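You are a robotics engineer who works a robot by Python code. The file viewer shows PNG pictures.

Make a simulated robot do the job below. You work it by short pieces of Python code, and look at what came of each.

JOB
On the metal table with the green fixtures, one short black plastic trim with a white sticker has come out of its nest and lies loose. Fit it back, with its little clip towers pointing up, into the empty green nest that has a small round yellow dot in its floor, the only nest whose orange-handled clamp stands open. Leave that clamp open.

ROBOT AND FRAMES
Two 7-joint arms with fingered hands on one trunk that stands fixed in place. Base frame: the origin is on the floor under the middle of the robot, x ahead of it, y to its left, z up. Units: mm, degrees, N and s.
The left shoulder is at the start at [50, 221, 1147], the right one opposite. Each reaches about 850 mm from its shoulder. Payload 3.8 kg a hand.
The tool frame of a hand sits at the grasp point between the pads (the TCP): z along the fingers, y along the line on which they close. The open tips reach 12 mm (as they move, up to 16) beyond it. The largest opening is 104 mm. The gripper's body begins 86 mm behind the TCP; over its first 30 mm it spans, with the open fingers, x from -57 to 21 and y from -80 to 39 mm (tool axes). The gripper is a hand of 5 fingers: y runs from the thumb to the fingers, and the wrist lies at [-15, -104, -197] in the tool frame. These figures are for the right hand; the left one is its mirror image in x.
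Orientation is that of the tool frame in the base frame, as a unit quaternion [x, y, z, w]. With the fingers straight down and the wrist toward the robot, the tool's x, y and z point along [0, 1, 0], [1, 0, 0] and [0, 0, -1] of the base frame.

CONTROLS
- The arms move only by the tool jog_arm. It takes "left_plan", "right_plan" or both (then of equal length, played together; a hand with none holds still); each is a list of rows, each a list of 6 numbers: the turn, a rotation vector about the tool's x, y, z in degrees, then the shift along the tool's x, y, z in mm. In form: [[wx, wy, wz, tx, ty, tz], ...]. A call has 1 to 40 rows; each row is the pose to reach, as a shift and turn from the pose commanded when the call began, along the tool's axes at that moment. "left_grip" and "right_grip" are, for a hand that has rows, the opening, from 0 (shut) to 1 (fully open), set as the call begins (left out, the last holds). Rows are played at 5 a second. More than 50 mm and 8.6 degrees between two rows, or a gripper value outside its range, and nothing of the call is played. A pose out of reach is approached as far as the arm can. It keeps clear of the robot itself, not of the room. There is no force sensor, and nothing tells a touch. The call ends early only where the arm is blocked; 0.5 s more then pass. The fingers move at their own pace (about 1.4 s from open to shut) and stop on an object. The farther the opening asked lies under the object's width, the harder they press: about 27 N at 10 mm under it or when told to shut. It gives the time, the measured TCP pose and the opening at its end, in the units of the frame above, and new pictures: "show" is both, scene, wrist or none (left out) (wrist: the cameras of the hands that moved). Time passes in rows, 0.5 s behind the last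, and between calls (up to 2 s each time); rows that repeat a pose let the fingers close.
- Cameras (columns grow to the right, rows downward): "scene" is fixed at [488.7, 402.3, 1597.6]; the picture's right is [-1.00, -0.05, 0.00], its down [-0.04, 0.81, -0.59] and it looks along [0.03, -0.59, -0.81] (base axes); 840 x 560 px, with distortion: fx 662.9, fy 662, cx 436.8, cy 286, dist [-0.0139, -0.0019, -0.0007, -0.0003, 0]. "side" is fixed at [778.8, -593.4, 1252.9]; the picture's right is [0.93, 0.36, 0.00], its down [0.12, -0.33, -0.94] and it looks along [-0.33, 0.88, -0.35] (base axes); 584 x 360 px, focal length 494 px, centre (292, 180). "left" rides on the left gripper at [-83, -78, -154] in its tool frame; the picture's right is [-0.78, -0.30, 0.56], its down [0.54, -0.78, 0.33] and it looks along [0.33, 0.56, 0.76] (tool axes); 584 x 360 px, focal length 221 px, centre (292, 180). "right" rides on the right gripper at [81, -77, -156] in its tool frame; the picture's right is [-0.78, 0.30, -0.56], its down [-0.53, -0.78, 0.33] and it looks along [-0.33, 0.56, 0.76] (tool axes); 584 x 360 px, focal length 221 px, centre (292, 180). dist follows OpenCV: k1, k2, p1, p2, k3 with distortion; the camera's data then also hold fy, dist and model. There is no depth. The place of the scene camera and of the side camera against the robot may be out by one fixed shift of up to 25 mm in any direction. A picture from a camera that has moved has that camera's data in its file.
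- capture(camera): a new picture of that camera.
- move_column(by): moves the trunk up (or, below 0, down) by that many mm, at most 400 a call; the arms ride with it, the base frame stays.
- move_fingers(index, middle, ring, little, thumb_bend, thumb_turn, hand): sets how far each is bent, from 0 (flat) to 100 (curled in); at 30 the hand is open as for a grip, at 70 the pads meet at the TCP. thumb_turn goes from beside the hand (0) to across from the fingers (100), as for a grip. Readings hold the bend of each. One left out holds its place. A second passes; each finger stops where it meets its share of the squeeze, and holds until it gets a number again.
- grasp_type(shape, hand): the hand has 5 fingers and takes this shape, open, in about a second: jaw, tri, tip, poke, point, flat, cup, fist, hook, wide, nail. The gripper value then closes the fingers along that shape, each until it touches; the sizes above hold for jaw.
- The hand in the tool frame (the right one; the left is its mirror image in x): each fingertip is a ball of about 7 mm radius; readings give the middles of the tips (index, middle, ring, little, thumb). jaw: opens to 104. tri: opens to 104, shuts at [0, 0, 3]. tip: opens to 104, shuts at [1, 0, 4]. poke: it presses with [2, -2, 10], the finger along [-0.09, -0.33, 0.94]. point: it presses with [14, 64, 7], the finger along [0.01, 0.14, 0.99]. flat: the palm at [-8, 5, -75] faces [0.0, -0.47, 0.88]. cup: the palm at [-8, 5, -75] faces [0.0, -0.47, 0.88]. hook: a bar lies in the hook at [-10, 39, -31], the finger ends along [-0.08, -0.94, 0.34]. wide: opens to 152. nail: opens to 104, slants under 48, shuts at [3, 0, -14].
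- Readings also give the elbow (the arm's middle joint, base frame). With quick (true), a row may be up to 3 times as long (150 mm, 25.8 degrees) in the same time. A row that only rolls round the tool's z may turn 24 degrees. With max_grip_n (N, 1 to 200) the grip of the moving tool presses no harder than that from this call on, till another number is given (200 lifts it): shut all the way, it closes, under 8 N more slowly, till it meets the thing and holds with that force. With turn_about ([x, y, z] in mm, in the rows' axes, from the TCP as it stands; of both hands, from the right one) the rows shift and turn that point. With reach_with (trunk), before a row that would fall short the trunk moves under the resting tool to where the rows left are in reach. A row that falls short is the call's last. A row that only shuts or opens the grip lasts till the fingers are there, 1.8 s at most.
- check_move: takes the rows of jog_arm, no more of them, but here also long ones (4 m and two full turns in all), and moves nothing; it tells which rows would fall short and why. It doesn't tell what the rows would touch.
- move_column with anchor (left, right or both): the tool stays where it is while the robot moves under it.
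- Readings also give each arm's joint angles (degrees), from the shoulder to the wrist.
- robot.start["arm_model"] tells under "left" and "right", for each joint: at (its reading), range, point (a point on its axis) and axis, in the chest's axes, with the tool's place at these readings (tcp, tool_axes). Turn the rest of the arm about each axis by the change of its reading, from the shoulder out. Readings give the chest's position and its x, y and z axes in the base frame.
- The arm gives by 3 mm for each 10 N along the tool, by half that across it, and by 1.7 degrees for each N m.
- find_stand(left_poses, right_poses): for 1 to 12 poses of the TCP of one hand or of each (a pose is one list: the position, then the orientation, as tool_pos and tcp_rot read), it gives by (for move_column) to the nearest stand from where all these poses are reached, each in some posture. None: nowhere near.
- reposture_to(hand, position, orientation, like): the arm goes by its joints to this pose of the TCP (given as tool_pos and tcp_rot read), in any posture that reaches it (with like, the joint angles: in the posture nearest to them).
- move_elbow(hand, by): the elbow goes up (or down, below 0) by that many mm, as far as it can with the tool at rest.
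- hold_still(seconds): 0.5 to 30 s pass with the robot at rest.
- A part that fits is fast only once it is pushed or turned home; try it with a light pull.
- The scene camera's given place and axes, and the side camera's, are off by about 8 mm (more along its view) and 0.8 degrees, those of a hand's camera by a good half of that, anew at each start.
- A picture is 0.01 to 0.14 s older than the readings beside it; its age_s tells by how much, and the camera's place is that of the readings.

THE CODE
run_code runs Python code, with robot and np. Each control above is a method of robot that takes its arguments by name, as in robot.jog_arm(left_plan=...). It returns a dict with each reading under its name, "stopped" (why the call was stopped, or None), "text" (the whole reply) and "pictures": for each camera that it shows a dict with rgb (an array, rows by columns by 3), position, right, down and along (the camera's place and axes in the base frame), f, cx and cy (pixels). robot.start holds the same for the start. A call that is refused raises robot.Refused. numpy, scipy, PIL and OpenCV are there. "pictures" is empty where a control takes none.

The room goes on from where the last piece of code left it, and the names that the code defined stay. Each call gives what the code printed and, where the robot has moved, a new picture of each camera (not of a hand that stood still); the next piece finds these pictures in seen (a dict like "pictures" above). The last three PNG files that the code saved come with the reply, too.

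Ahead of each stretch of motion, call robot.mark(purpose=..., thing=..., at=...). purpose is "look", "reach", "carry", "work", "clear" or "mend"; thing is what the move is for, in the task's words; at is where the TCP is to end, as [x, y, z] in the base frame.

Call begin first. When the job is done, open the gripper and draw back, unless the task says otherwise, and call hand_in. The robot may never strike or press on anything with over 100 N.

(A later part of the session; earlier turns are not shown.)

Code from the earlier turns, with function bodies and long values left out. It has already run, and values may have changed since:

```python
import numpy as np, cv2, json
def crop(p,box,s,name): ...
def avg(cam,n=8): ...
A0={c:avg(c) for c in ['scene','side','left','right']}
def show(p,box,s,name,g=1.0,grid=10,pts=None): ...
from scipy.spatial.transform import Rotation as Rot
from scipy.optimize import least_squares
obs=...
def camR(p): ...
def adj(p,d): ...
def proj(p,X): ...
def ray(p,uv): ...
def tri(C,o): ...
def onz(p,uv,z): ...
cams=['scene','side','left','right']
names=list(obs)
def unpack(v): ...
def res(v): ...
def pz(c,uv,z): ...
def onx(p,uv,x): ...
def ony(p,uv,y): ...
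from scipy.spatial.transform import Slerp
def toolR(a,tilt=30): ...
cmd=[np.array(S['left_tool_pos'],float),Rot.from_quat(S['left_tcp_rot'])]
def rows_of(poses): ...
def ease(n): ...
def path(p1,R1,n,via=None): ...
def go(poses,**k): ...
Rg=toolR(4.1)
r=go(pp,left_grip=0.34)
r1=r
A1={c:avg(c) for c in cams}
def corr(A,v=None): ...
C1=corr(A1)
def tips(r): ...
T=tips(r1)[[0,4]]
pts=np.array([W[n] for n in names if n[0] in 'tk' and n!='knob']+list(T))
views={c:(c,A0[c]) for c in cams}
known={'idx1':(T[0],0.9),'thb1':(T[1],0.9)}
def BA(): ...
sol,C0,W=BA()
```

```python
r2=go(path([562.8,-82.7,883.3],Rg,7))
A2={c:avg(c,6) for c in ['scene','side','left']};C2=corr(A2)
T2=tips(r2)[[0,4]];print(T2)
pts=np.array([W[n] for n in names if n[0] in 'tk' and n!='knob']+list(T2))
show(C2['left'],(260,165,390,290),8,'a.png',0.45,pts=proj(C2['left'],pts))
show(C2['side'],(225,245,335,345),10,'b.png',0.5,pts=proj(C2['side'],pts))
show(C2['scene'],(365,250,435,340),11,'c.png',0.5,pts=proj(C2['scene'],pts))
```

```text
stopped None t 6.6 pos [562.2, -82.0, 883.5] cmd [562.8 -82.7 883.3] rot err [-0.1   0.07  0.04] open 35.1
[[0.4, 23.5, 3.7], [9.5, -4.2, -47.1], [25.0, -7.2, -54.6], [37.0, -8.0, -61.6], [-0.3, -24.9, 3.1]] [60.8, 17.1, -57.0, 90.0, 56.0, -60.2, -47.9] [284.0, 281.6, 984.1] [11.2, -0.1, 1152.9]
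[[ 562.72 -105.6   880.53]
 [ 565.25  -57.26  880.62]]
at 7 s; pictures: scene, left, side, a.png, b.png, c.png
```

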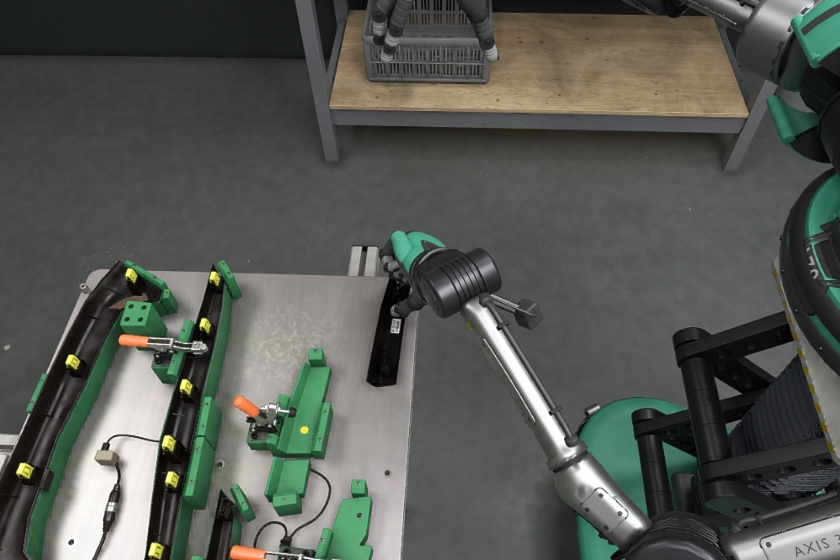

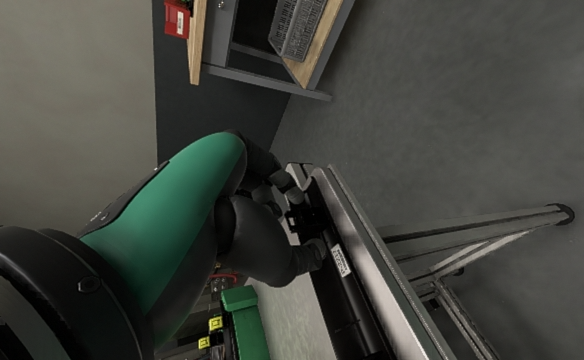

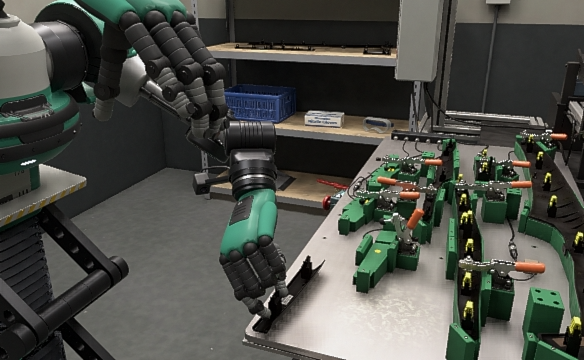

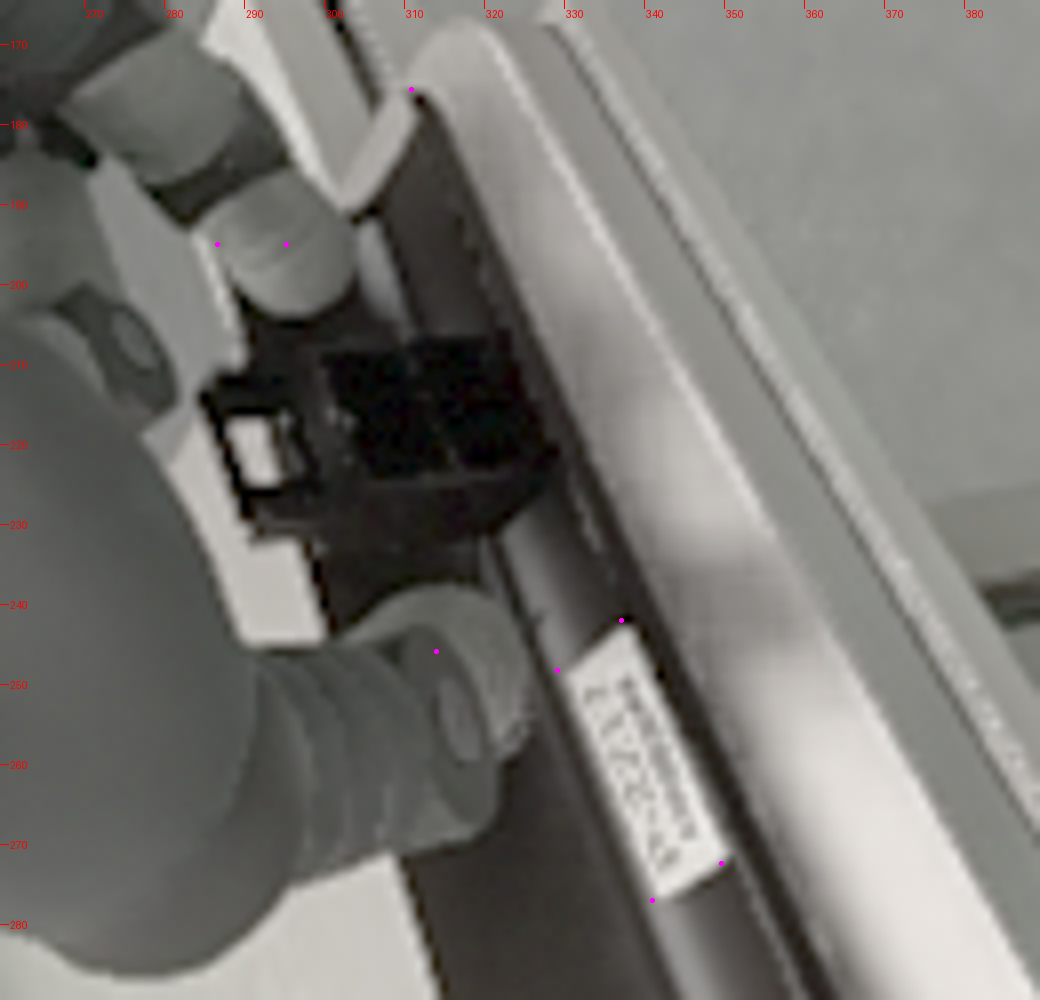

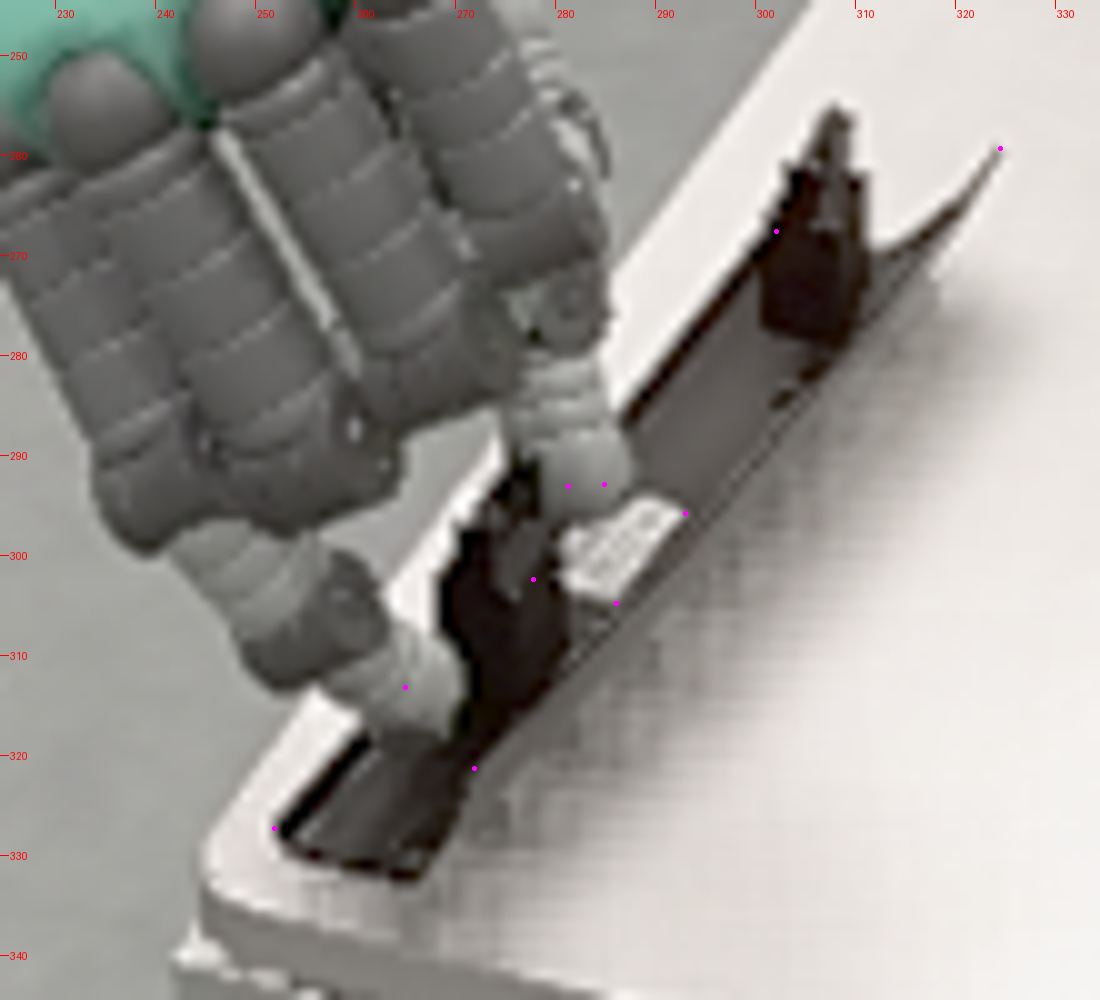

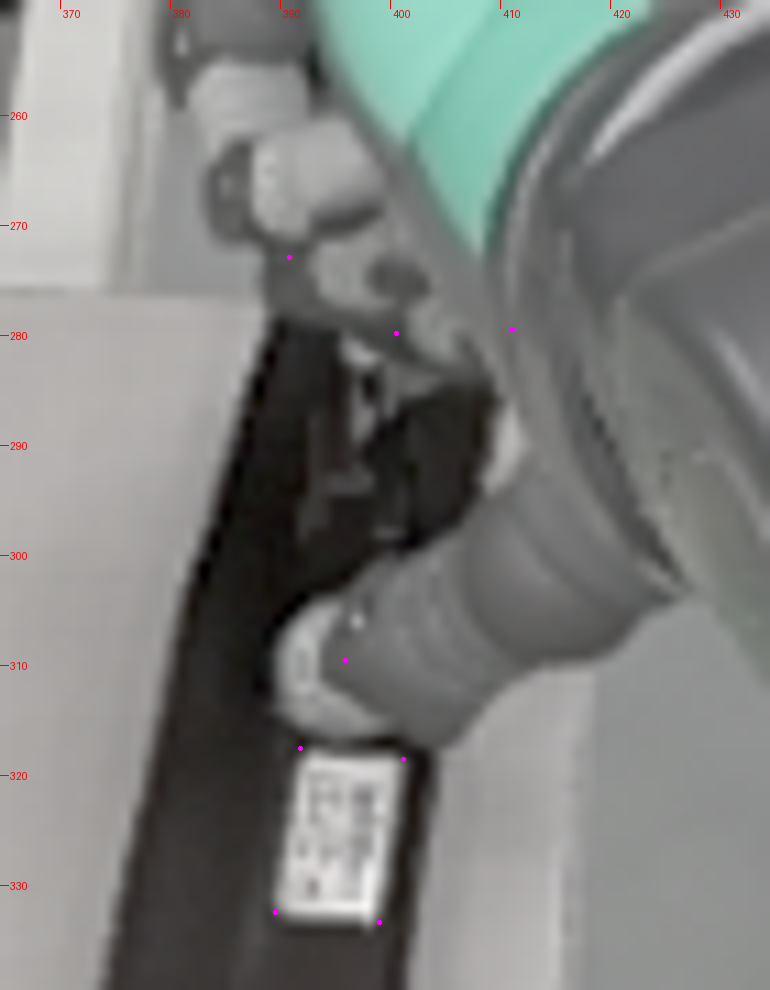

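```python
r3=go([(cmd[0]+[0.6,0,0],Rg)]*4,left_grip=0.0,max_grip_n=18)
A3={c:avg(c,6) for c in ['scene','side','left']};C3=corr(A3)
T3=tips(r3)[[0,4]];print(T3)
pts=np.array([W[n] for n in names if n[0] in 'tk' and n!='knob']+list(T3))
show(C3['left'],(260,165,390,290),8,'a.png',0.45,pts=proj(C3['left'],pts))
show(C3['side'],(225,245,335,345),10,'b.png',0.5,pts=proj(C3['side'],pts))
show(C3['scene'],(355,250,435,395),8,'c.png',0.5,pts=proj(C3['scene'],pts))
```

```text
stopped None t 8.7 pos [562.1, -83.3, 884.9] cmd [563.4 -82.7 883.3] rot err [-0.27 -0.15  0.23] open 13.3
[[-5.7, 10.2, 4.2], [8.8, -2.9, -54.7], [24.5, -6.7, -63.7], [36.1, -7.5, -67.7], [0.5, -16.9, 3.3]] [60.8, 17.0, -57.0, 89.9, 55.9, -60.0, -47.9] [284.0, 281.6, 984.1] [11.1, 0.0, 1152.9]
[[558.6  -93.32 878.45]
 [565.33 -66.59 882.22]]
at 9 s; pictures: scene, left, side, a.png, b.png, c.png
```

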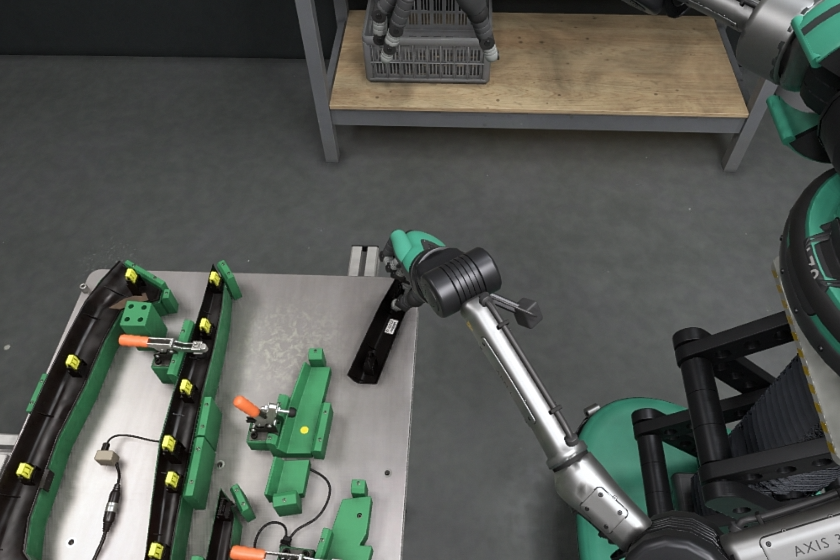

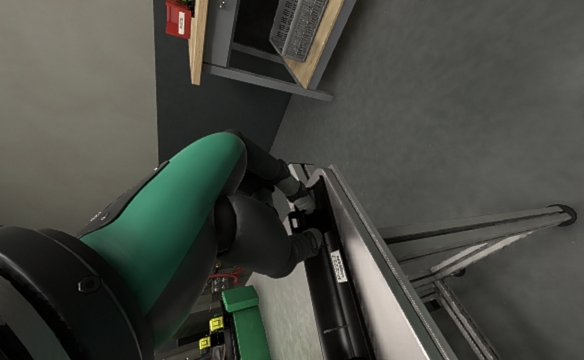

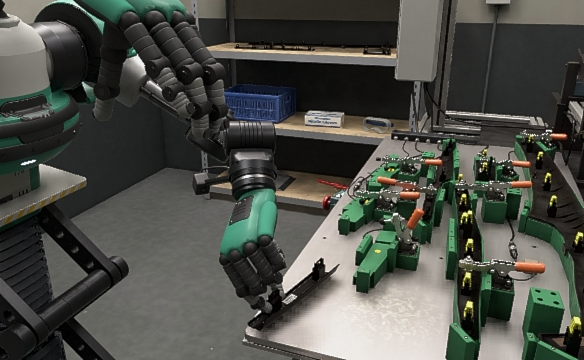

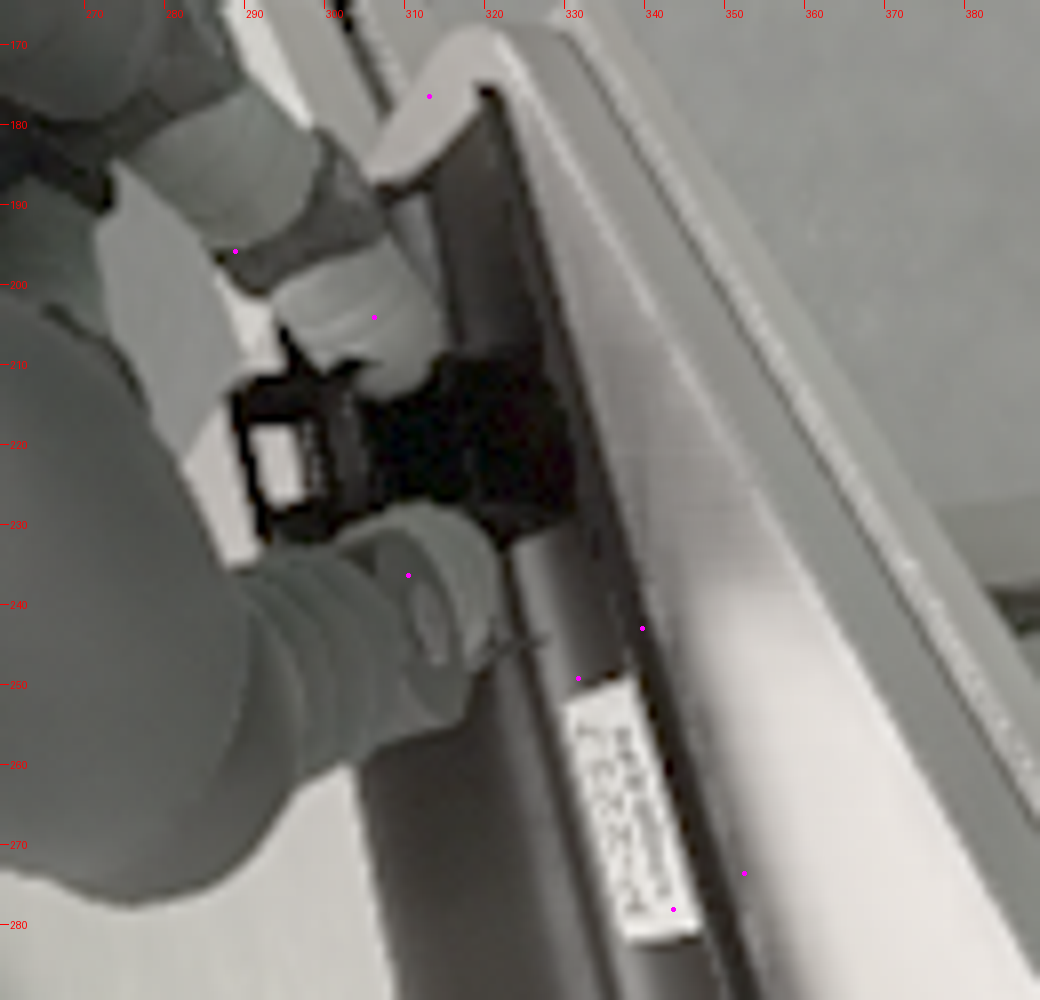

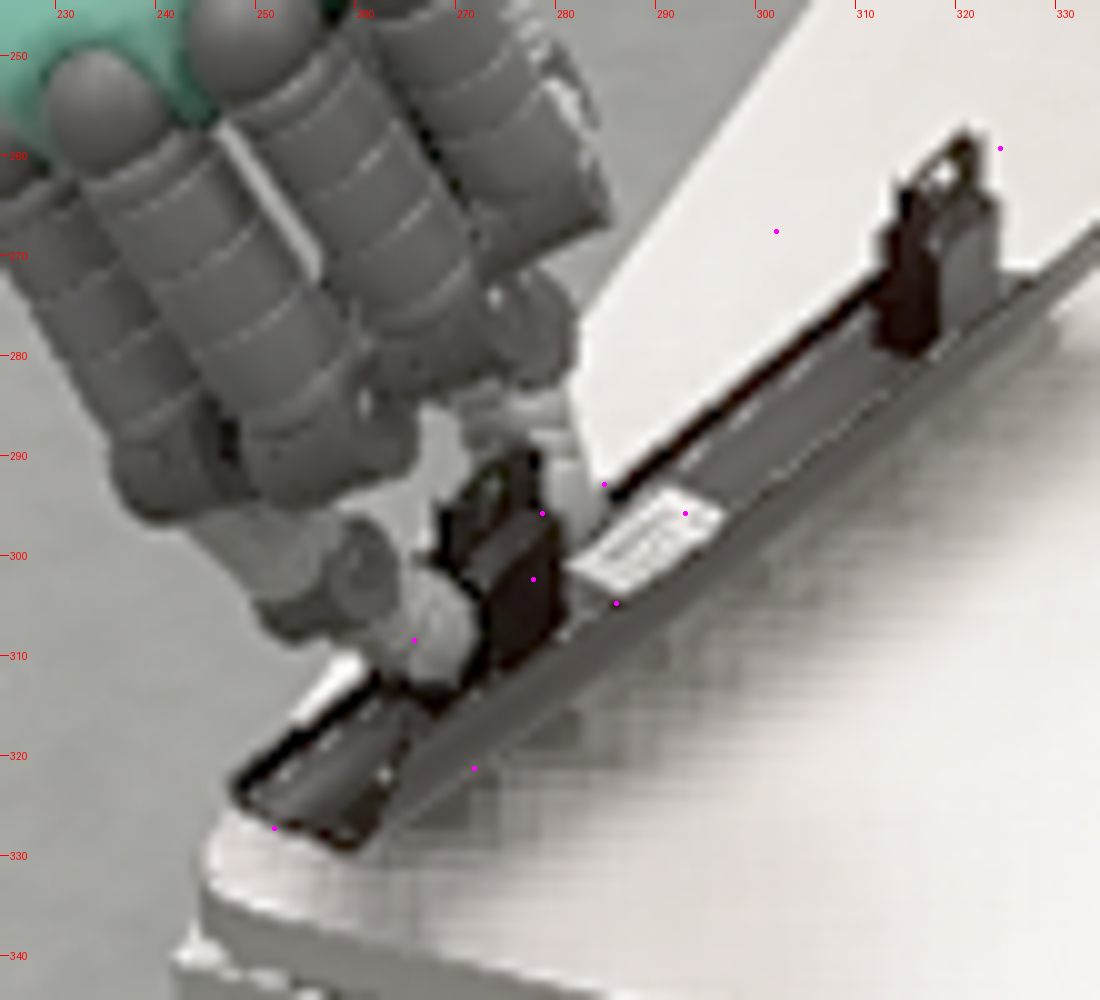

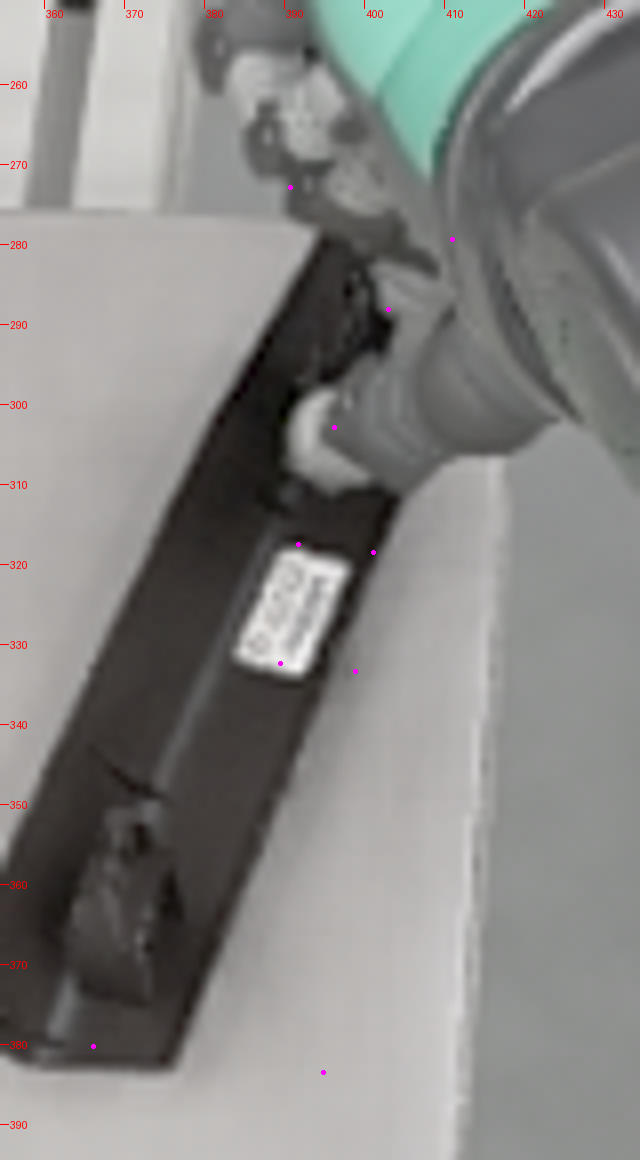

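```python
A3['right']=avg('right',6);C3=corr(A3)
show(C3['side'],(290,245,350,295),16,'a.png',0.5,grid=5)
show(C3['scene'],(340,340,395,395),16,'b.png',0.5,grid=5)
show(C3['right'],(60,100,140,170),12,'c.png',0.5,grid=5)
```

```text
at 9 s; pictures: a.png, b.png, c.png
```

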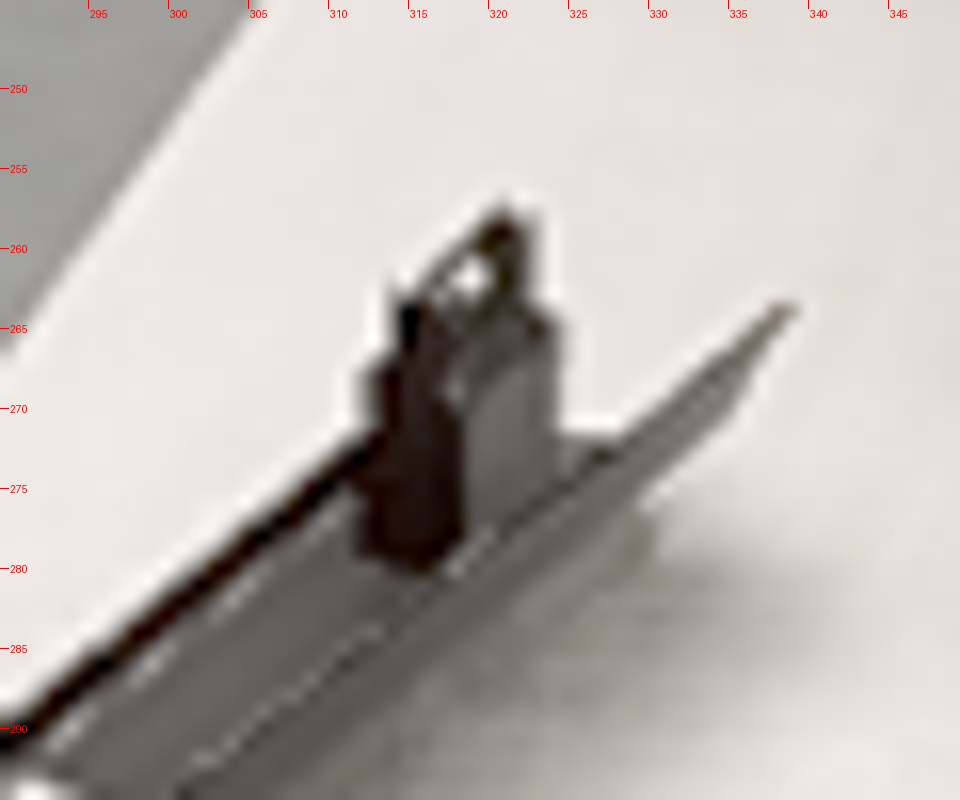

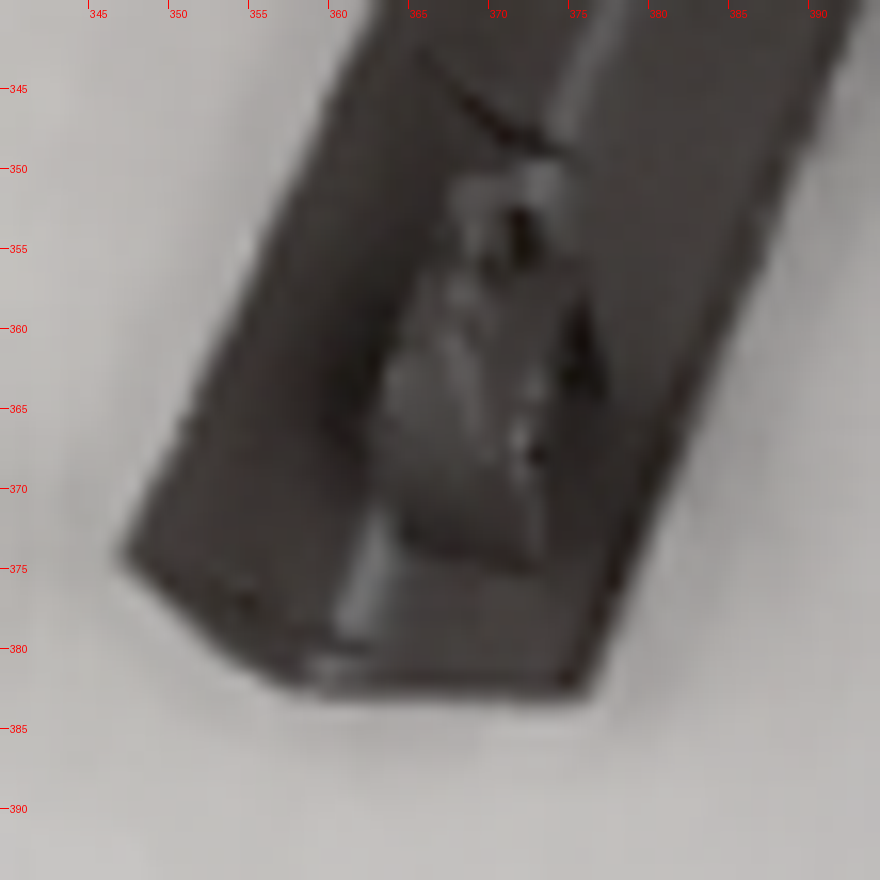

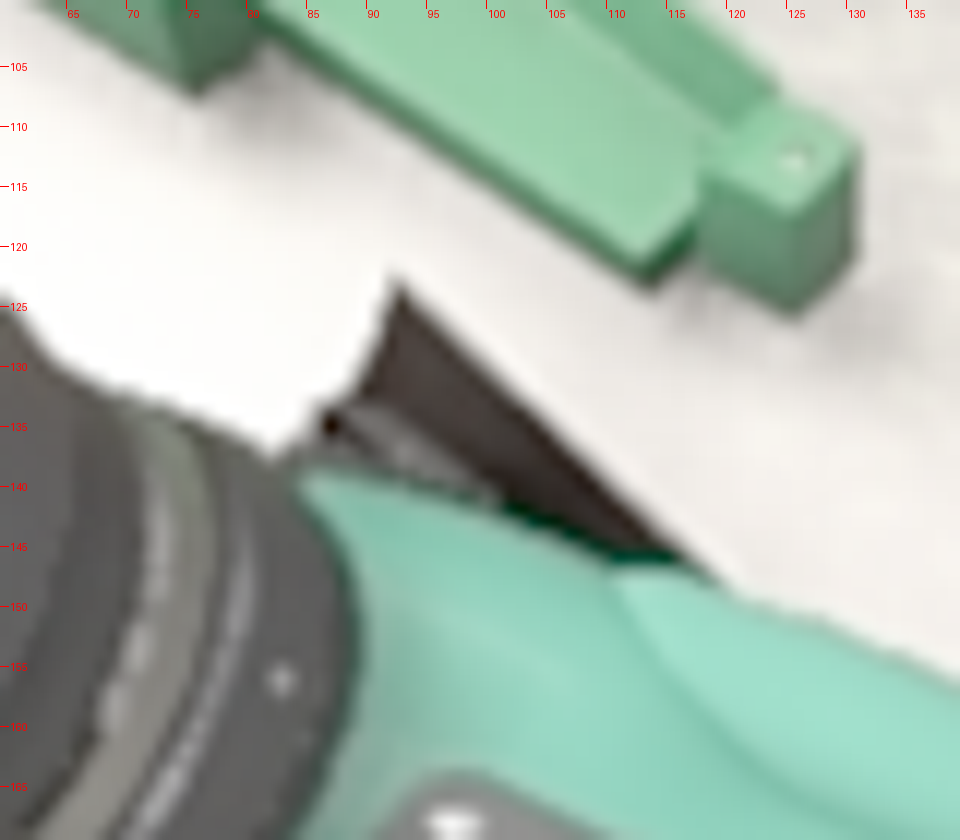

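```python
O=np.array([565.3,-81.2,863.0])   # tower A foot, as it lay
M={n:W[n]-O for n in ['twA','tlA','twB','tlB','kAw','kAl','kBl','kBw']}
def fitpose(C,ob,p0,rv0=(0,0,0)):
    def res(v):
        R=Rot.from_rotvec(np.radians(v[3:]));r=[]
        for c,d in ob.items():
            for n,uv in d.items(): r+=list(proj(C[c],v[:3]+R.apply(M[n]))-uv)
        return np.array(r)
    s=least_squares(res,np.r_[p0,rv0],loss='soft_l1');print('pose',s.x,'rms',np.sqrt(np.mean(s.fun**2)),'sd',0.5*np.sqrt(np.diag(np.linalg.inv(s.jac.T@s.jac))));print(np.round(s.fun,1))
    return s.x[:3],Rot.from_rotvec(np.radians(s.x[3:]))
ob3=dict(left=dict(tlA=(320.5,175.1),kAw=(330,252.6),kAl=(338.6,249.1),kBl=(347.25,280.9),kBw=(338.1,282.5)),
 side=dict(tlA=(247.4,322.7),kBw=(297.1,296.2),kBl=(291.3,293.3),kAw=(286.7,304.2),kAl=(281.5,301.3),twB=(339.2,263.2)),
 scene=dict(twB=(346.7,374.1),tlB=(376.5,383),kAw=(389.9,317.7),kAl=(398.4,319.9),kBl=(392.4,334.1),kBw=(383.6,331.8)),
 right=dict(twB=(92.4,121.9)))
p3,R3=fitpose(C3,ob3,O)
Ra=Rot.from_euler('z',-4.1,degrees=True)
for t in T3: print('tip in tower frame',Ra.inv().apply(R3.inv().apply(t-p3)))
for t in T2: print('before',Ra.inv().apply(t-O))
```

```text
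pose [563.11 -78.67 863.28   0.9    0.77 -11.8 ] rms 0.4631744151923255 sd [0.26 0.18 0.29 0.49 1.24 0.25]
[-0.1 -0.5 -0.  -0.7  0.1 -0.  -0.1  0.9 -0.2 -0.3 -0.1  0.   1.1  0.2 -0.2 -0.8  1.6  0.5 -0.4 -0.1 -0.4 -0.1  0.4  0.3 -0.3 -0.2 -0.3  0.1  0.   0.3  0.2
  0.3  0.1  0.1  0.1  0.1]
tip in tower frame [ -0.56 -15.12  15.36]
tip in tower frame [-1.48 12.47 18.76]
before [ -0.83 -24.52  17.53]
before [-1.76 23.88 17.62]
at 9 s; pictures: none, as the robot has not moved
```

```python
G=dict(
 ng_topout_A=dict(scene=(329.9,402.3),side=(355.8,250.5),left=(421,121.5),right=(73.3,99.5)),
 ng_cham_A=dict(side=(362.2,253.6),right=(79.5,96.5),left=(417,118.5)),
 ng_topout_B=dict(scene=(320.6,450.5),left=(383.4,144.5),right=(31.5,72)),
 stopA_out_near=dict(scene=(308.7,347.8),side=(369,271.8),left=(451.6,75.5),right=(131,111.5)),
 stopA_out_rob=dict(scene=(321.8,347.8),side=(356.5,271),left=(460,81),right=(125.5,116.6)),
 stopA_cham_rob=dict(scene=(321.5,359),left=(451,88.3),right=(117.5,113.8)),
 stopA_cham_far=dict(scene=(308,358.7),left=(443.5,83)),
 stopB_cham_rob=dict(scene=(295.6,490),left=(350.8,151.8),right=(4.5,40.5)),
 stopB_cham_far=dict(scene=(272.3,493),left=(341.8,144.5),right=(15.5,31.5)),
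 stopB_top_rob=dict(scene=(295.6,503.8),left=(344.3,156.6)),
 fg_top_A=dict(scene=(278.7,393.4),left=(398.2,93.8),right=(101,75.3)),
 fg_cham_A=dict(scene=(289,397.5),left=(401.3,98.8),right=(95.8,79.2),side=(386.8,249)),
 creaseA=dict(scene=(310.3,366.6),left=(442.3,91.5)),
 creaseG=dict(scene=(286,452.7),left=(373.7,131),right=(57.5,64.5)),
 creaseG2=dict(scene=(283.3,460.3),left=(367.5,134),right=(51.7,60.3)),
)
for n,o in G.items():
    x=tri(C0,o);print(n,x,[np.round(np.linalg.norm(proj(C0[c],x)-uv),1) for c,uv in o.items()])
show(C0['side'],(372,205,407,232),28,'a.png',0.7,grid=5,pts=[proj(C0['side'],W['knob'])])
print(ony(C0['side'],(381.8,224.2),W['knob'][1]),ony(C0['side'],(378.6,220.8),W['knob'][1]))
```

```text
ng_topout_A [632.22  80.71 887.14] [np.float64(0.4), np.float64(0.1), np.float64(0.4), np.float64(0.2)]
ng_cham_A [642.94  80.59 884.13] [np.float64(0.3), np.float64(0.4), np.float64(0.1)]
ng_topout_B [634.66 140.75 887.55] [np.float64(0.4), np.float64(0.2), np.float64(0.6)]
stopA_out_near [666.21  13.01 894.38] [np.float64(0.4), np.float64(0.9), np.float64(0.4), np.float64(0.5)]
stopA_out_rob [650.4   11.93 893.93] [np.float64(0.3), np.float64(0.4), np.float64(0.4), np.float64(0.6)]
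stopA_cham_rob [649.6   24.9  890.68] [np.float64(0.4), np.float64(0.4), np.float64(0.1)]
stopA_cham_far [666.4   24.5  888.85] [np.float64(0.1), np.float64(0.1)]
stopB_cham_rob [653.81 188.61 893.01] [np.float64(0.2), np.float64(0.2), np.float64(0.3)]
stopB_cham_far [677.25 194.1  893.52] [np.float64(1.2), np.float64(0.8), np.float64(0.5)]
stopB_top_rob [651.72 202.74 893.72] [np.float64(0.9), np.float64(0.5)]
fg_top_A [689.63  79.53 901.92] [np.float64(0.4), np.float64(0.2), np.float64(0.2)]
fg_cham_A [679.17  81.18 898.33] [np.float64(1.1), np.float64(0.7), np.float64(0.3), np.float64(0.1)]
creaseA [665.48  27.51 873.5 ] [np.float64(0.3), np.float64(0.3)]
creaseG [675.77 140.13 875.78] [np.float64(0.3), np.float64(0.6), np.float64(0.5)]
creaseG2 [677.25 150.   875.86] [np.float64(0.4), np.float64(0.4), np.float64(0.2)]
[663.82 113.5  921.96] [658.58 113.5  926.87]
at 9 s; pictures: a.png
```

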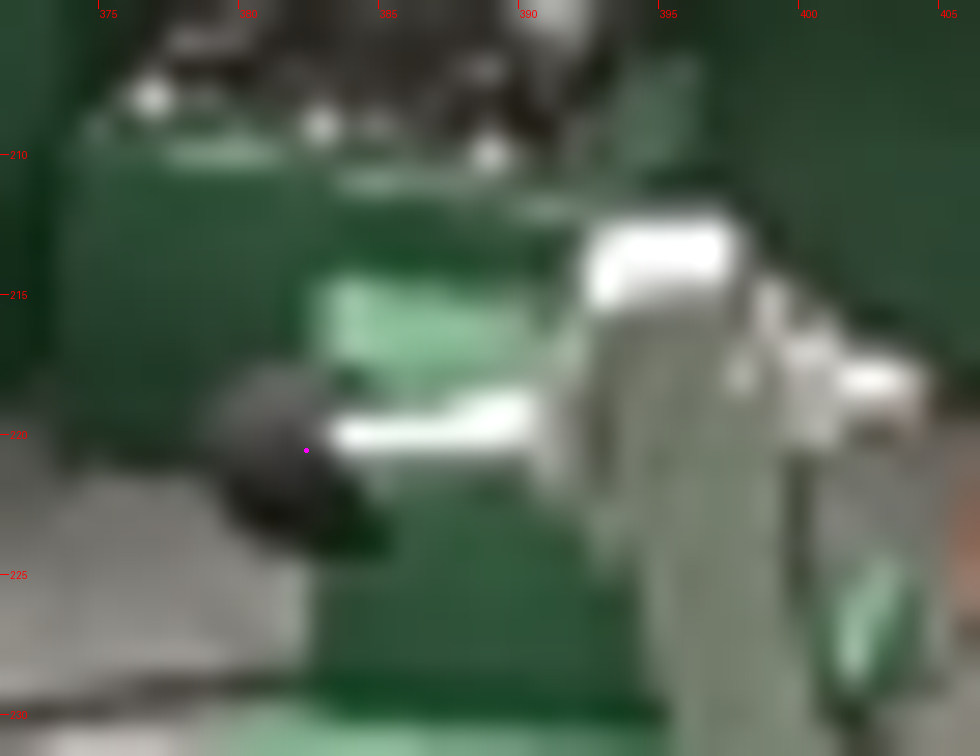

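```python
def hand(r): return np.array(r['left_tool_pos'],float),Rot.from_quat(r['left_tcp_rot'])
ph,Rh=hand(r3)
off=Rh.inv().apply(p3-ph)
Ofin=O+[93.1,144.5,14.3]
Rc=Rot.from_euler('z',11.8,degrees=True)*Rg
Opre=np.array([620,Ofin[1],920.])
ppre=Opre-Rc.apply(off);print(off,ppre,Ofin-Rc.apply(off))
robot.mark(purpose='carry',thing='short black plastic trim into the green nest with the yellow dot',at=list(map(float,Ofin-Rc.apply(off))))
# cubic curve: straight up first, then across
p0,R0=cmd[0].copy(),cmd[1];c1=p0+[0,0,70];c2=np.array([575,-30,ppre[2]+8]);sl=Slerp([0,1],Rot.concatenate([R0,Rc]))
t=np.arange(1,16)/15;ss=0.3*t+0.7*(3*t**2-2*t**3)
poses=[((1-s)**3*p0+3*s*(1-s)**2*c1+3*s*s*(1-s)*c2+s**3*ppre,sl(min(1,s*1.4))) for s in ss]
for p,R in poses: print(p,p+R.apply(off)+(R*Rh.inv()*R3).apply(M['twB']))
r4=go(poses)
A4={c:avg(c,6) for c in cams};C4=corr(A4)
def pred(r,off,Rrel):
    ph,Rh=hand(r);return ph+Rh.apply(off),Rh*Rrel
Rrel=Rh.inv()*R3
p4,R4=pred(r4,off,Rrel);pts=np.array([p4+R4.apply(m) for m in M.values()])
def around(c,C,pts,name,m=15,g=.5,size=1100,grid=10):
    uv=proj(C[c],pts);h,w=C[c]['rgb'].shape[:2]
    b=[int(max(0,uv[:,0].min()-m)),int(max(0,uv[:,1].min()-m)),int(min(w,uv[:,0].max()+m)),int(min(h,uv[:,1].max()+m))]
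    s=max(2,int(size/max(b[2]-b[0],b[3]-b[1])));print(name,c,b,s);show(C[c],tuple(b),s,name,g,grid=grid,pts=uv)
around('left',C4,pts,'a.png',size=1300);around('side',C4,pts,'b.png');around('scene',C4,pts,'c.png')
```

```text
[-10.25  -4.79  19.02] [620.02  58.47 941.6 ] [658.42  58.47 898.9 ]
[563.43 -82.57 889.19] [617.55  42.37 888.03]
[563.6  -81.84 897.66] [616.09  43.79 896.5 ]
[564.06 -79.95 907.45] [614.42  46.56 906.29]
[565.01 -76.34 917.37] [612.8   51.16 916.21]
[566.64 -70.55 926.44] [611.53  58.   925.28]
[569.15 -62.31 933.97] [610.87  67.3  932.82]
[572.66 -51.56 939.62] [611.06  79.08 938.46]
[577.27 -38.49 943.31] [612.27  93.1  942.15]
[582.92 -23.54 945.25] [614.55 108.9  944.09]
[589.46  -7.36 945.78] [618.   125.78 944.63]
[596.57   9.2  945.36] [625.11 142.34 944.2 ]
[603.8   25.16 944.4 ] [632.34 158.29 943.24]
[610.56  39.42 943.28] [639.1  172.56 942.12]
[616.2   50.89 942.28] [644.73 184.02 941.12]
[620.02  58.47 941.6 ] [648.56 191.61 940.44]
stopped None t 12.2 pos [619.0, 58.4, 942.1] cmd [620.02  58.47 941.6 ] rot err [ 0.2   0.05 -0.05] open 13.1
[[-3.0, 12.5, 4.2], [8.8, -3.5, -57.7], [24.5, -5.1, -64.5], [37.5, -5.5, -69.6], [-3.1, -15.3, 3.3]] [64.1, 30.3, -47.6, 91.5, 62.9, -65.3, -48.5] [281.8, 352.2, 1020.0] [11.4, 0.0, 1152.3]
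a.png left [277, 159, 403, 360] 6
b.png side [312, 178, 396, 257] 13
c.png scene [277, 326, 371, 494] 6
at 12 s; pictures: scene, left, side, a.png, b.png, c.png
```

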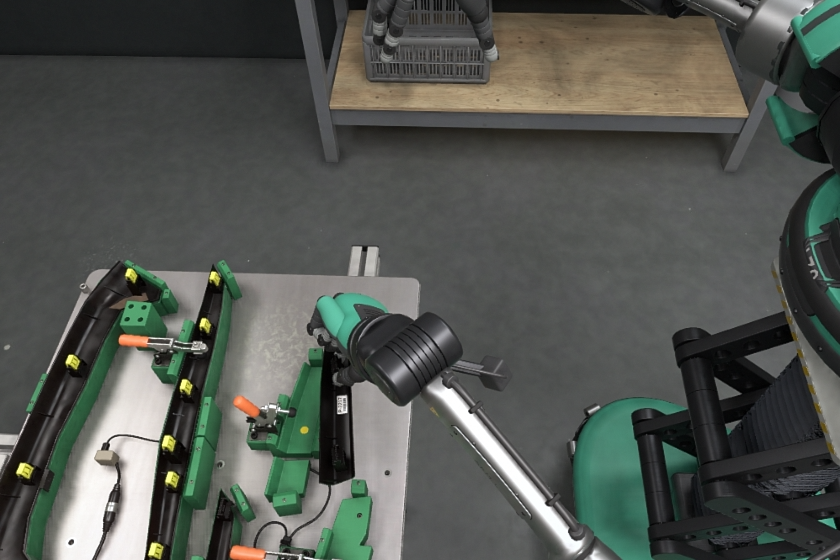

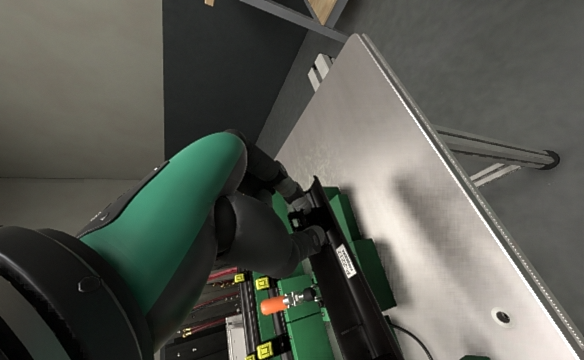

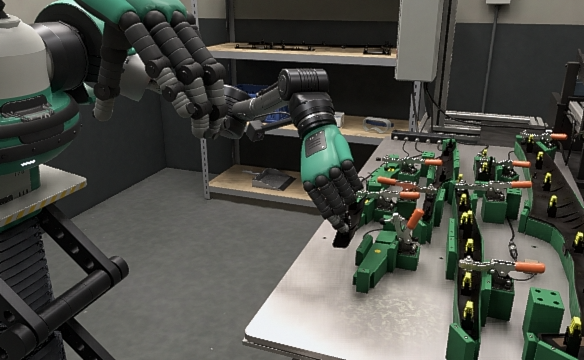

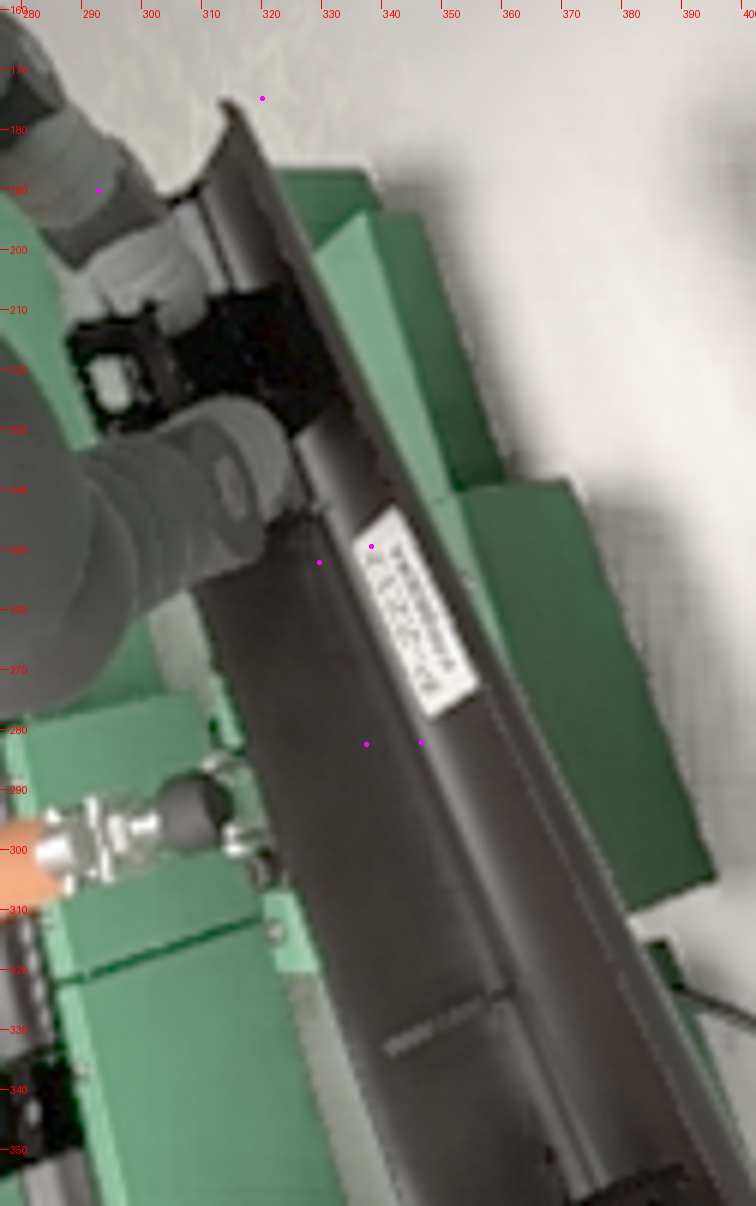

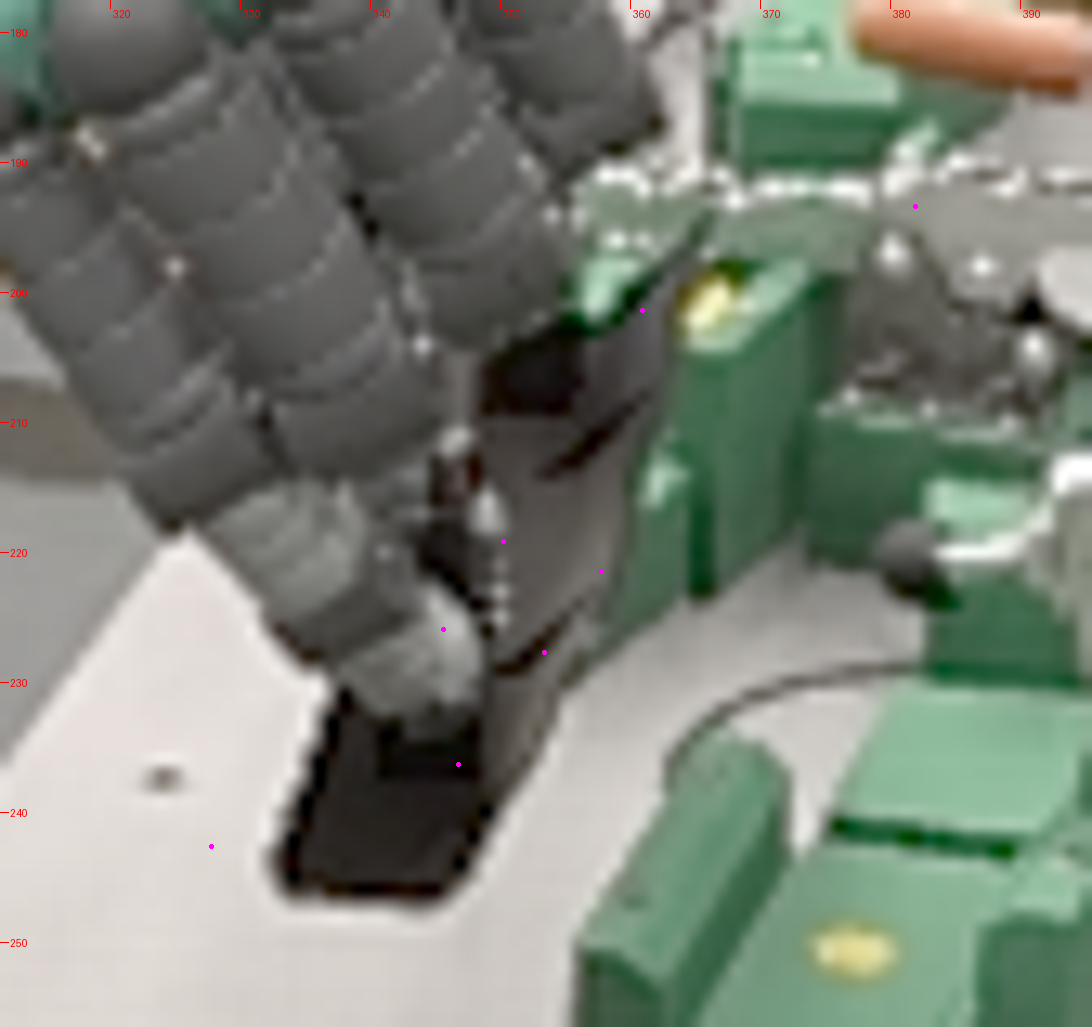

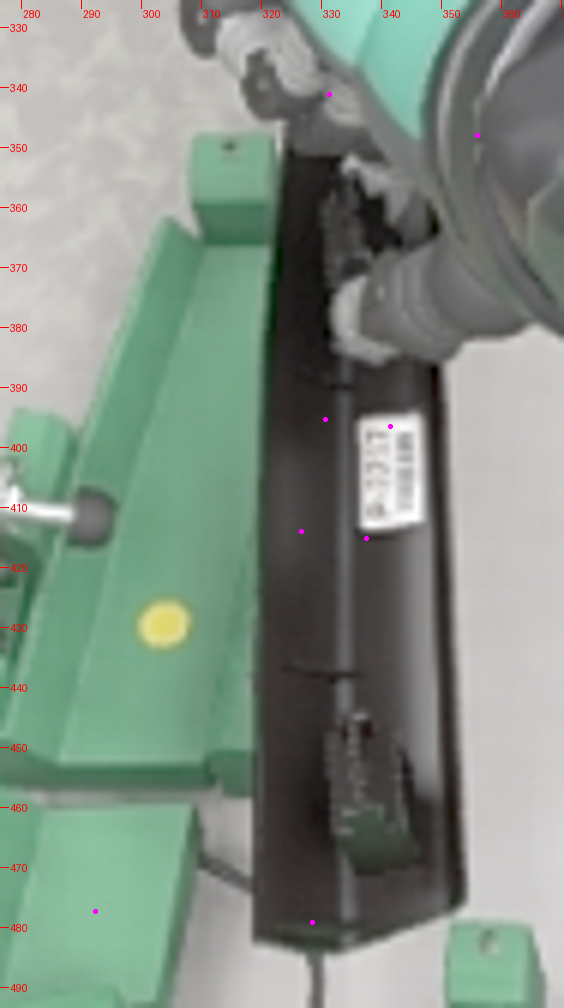

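```python
ob4=dict(left=dict(tlA=(313.5,174.8),kAw=(335.5,248.5),kAl=(342.3,242.8),kBl=(356.3,272.8),kBw=(348.5,278.3)),
 side=dict(twB=(366.3,194.3),tlA=(332.1,243.5)),
 scene=dict(twB=(318.7,482.2),tlB=(354.3,476),kAw=(336.2,394.7),kAl=(346.5,394.2),kBl=(347.3,412.3),kBw=(336.7,413.8)))
p4,R4=fitpose(C4,ob4,p4)
for t in tips(r4)[[0,4]]: print('tip in tower frame',Ra.inv().apply(R4.inv().apply(t-p4)))
pts=np.array([p4+R4.apply(m) for m in M.values()]);print(pts)
around('right',C4,np.r_[pts,[W['dot'],W['nfA']]],'a.png',m=25)
nest=np.array([W[n] for n in ['dot','sA','s1','s2','sc1','nfA','knob','nfG','sB']])
around('left',C4,np.r_[pts,nest],'b.png',size=1300)
```

```text
pose [618.39  61.33 919.65  -0.78   5.4   11.58] rms 0.4161257701204217 sd [0.32 0.18 0.36 0.33 1.42 0.22]
[-0.   0.4 -0.3 -0.1 -0.  -0.5 -0.5  0.4 -0.6 -0.9  0.1  0.2 -0.1  0.5  0.2  0.3 -0.2  0.2  0.1  0.6  0.7 -0.1  0.5  0.7  0.1  0.4]
tip in tower frame [ -1.85 -15.66  17.  ]
tip in tower frame [-2.56 12.13 18.07]
[[638.41  28.88 935.61]
 [611.01  22.18 923.12]
 [621.2  193.44 935.  ]
 [588.28 180.35 920.55]
 [619.36  87.24 918.9 ]
 [607.01  85.83 920.18]
 [603.36 109.16 920.81]
 [615.82 110.18 918.73]]
a.png right [0, 0, 138, 145] 7
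b.png left [275, 160, 441, 360] 6
at 12 s; pictures: a.png, b.png
```

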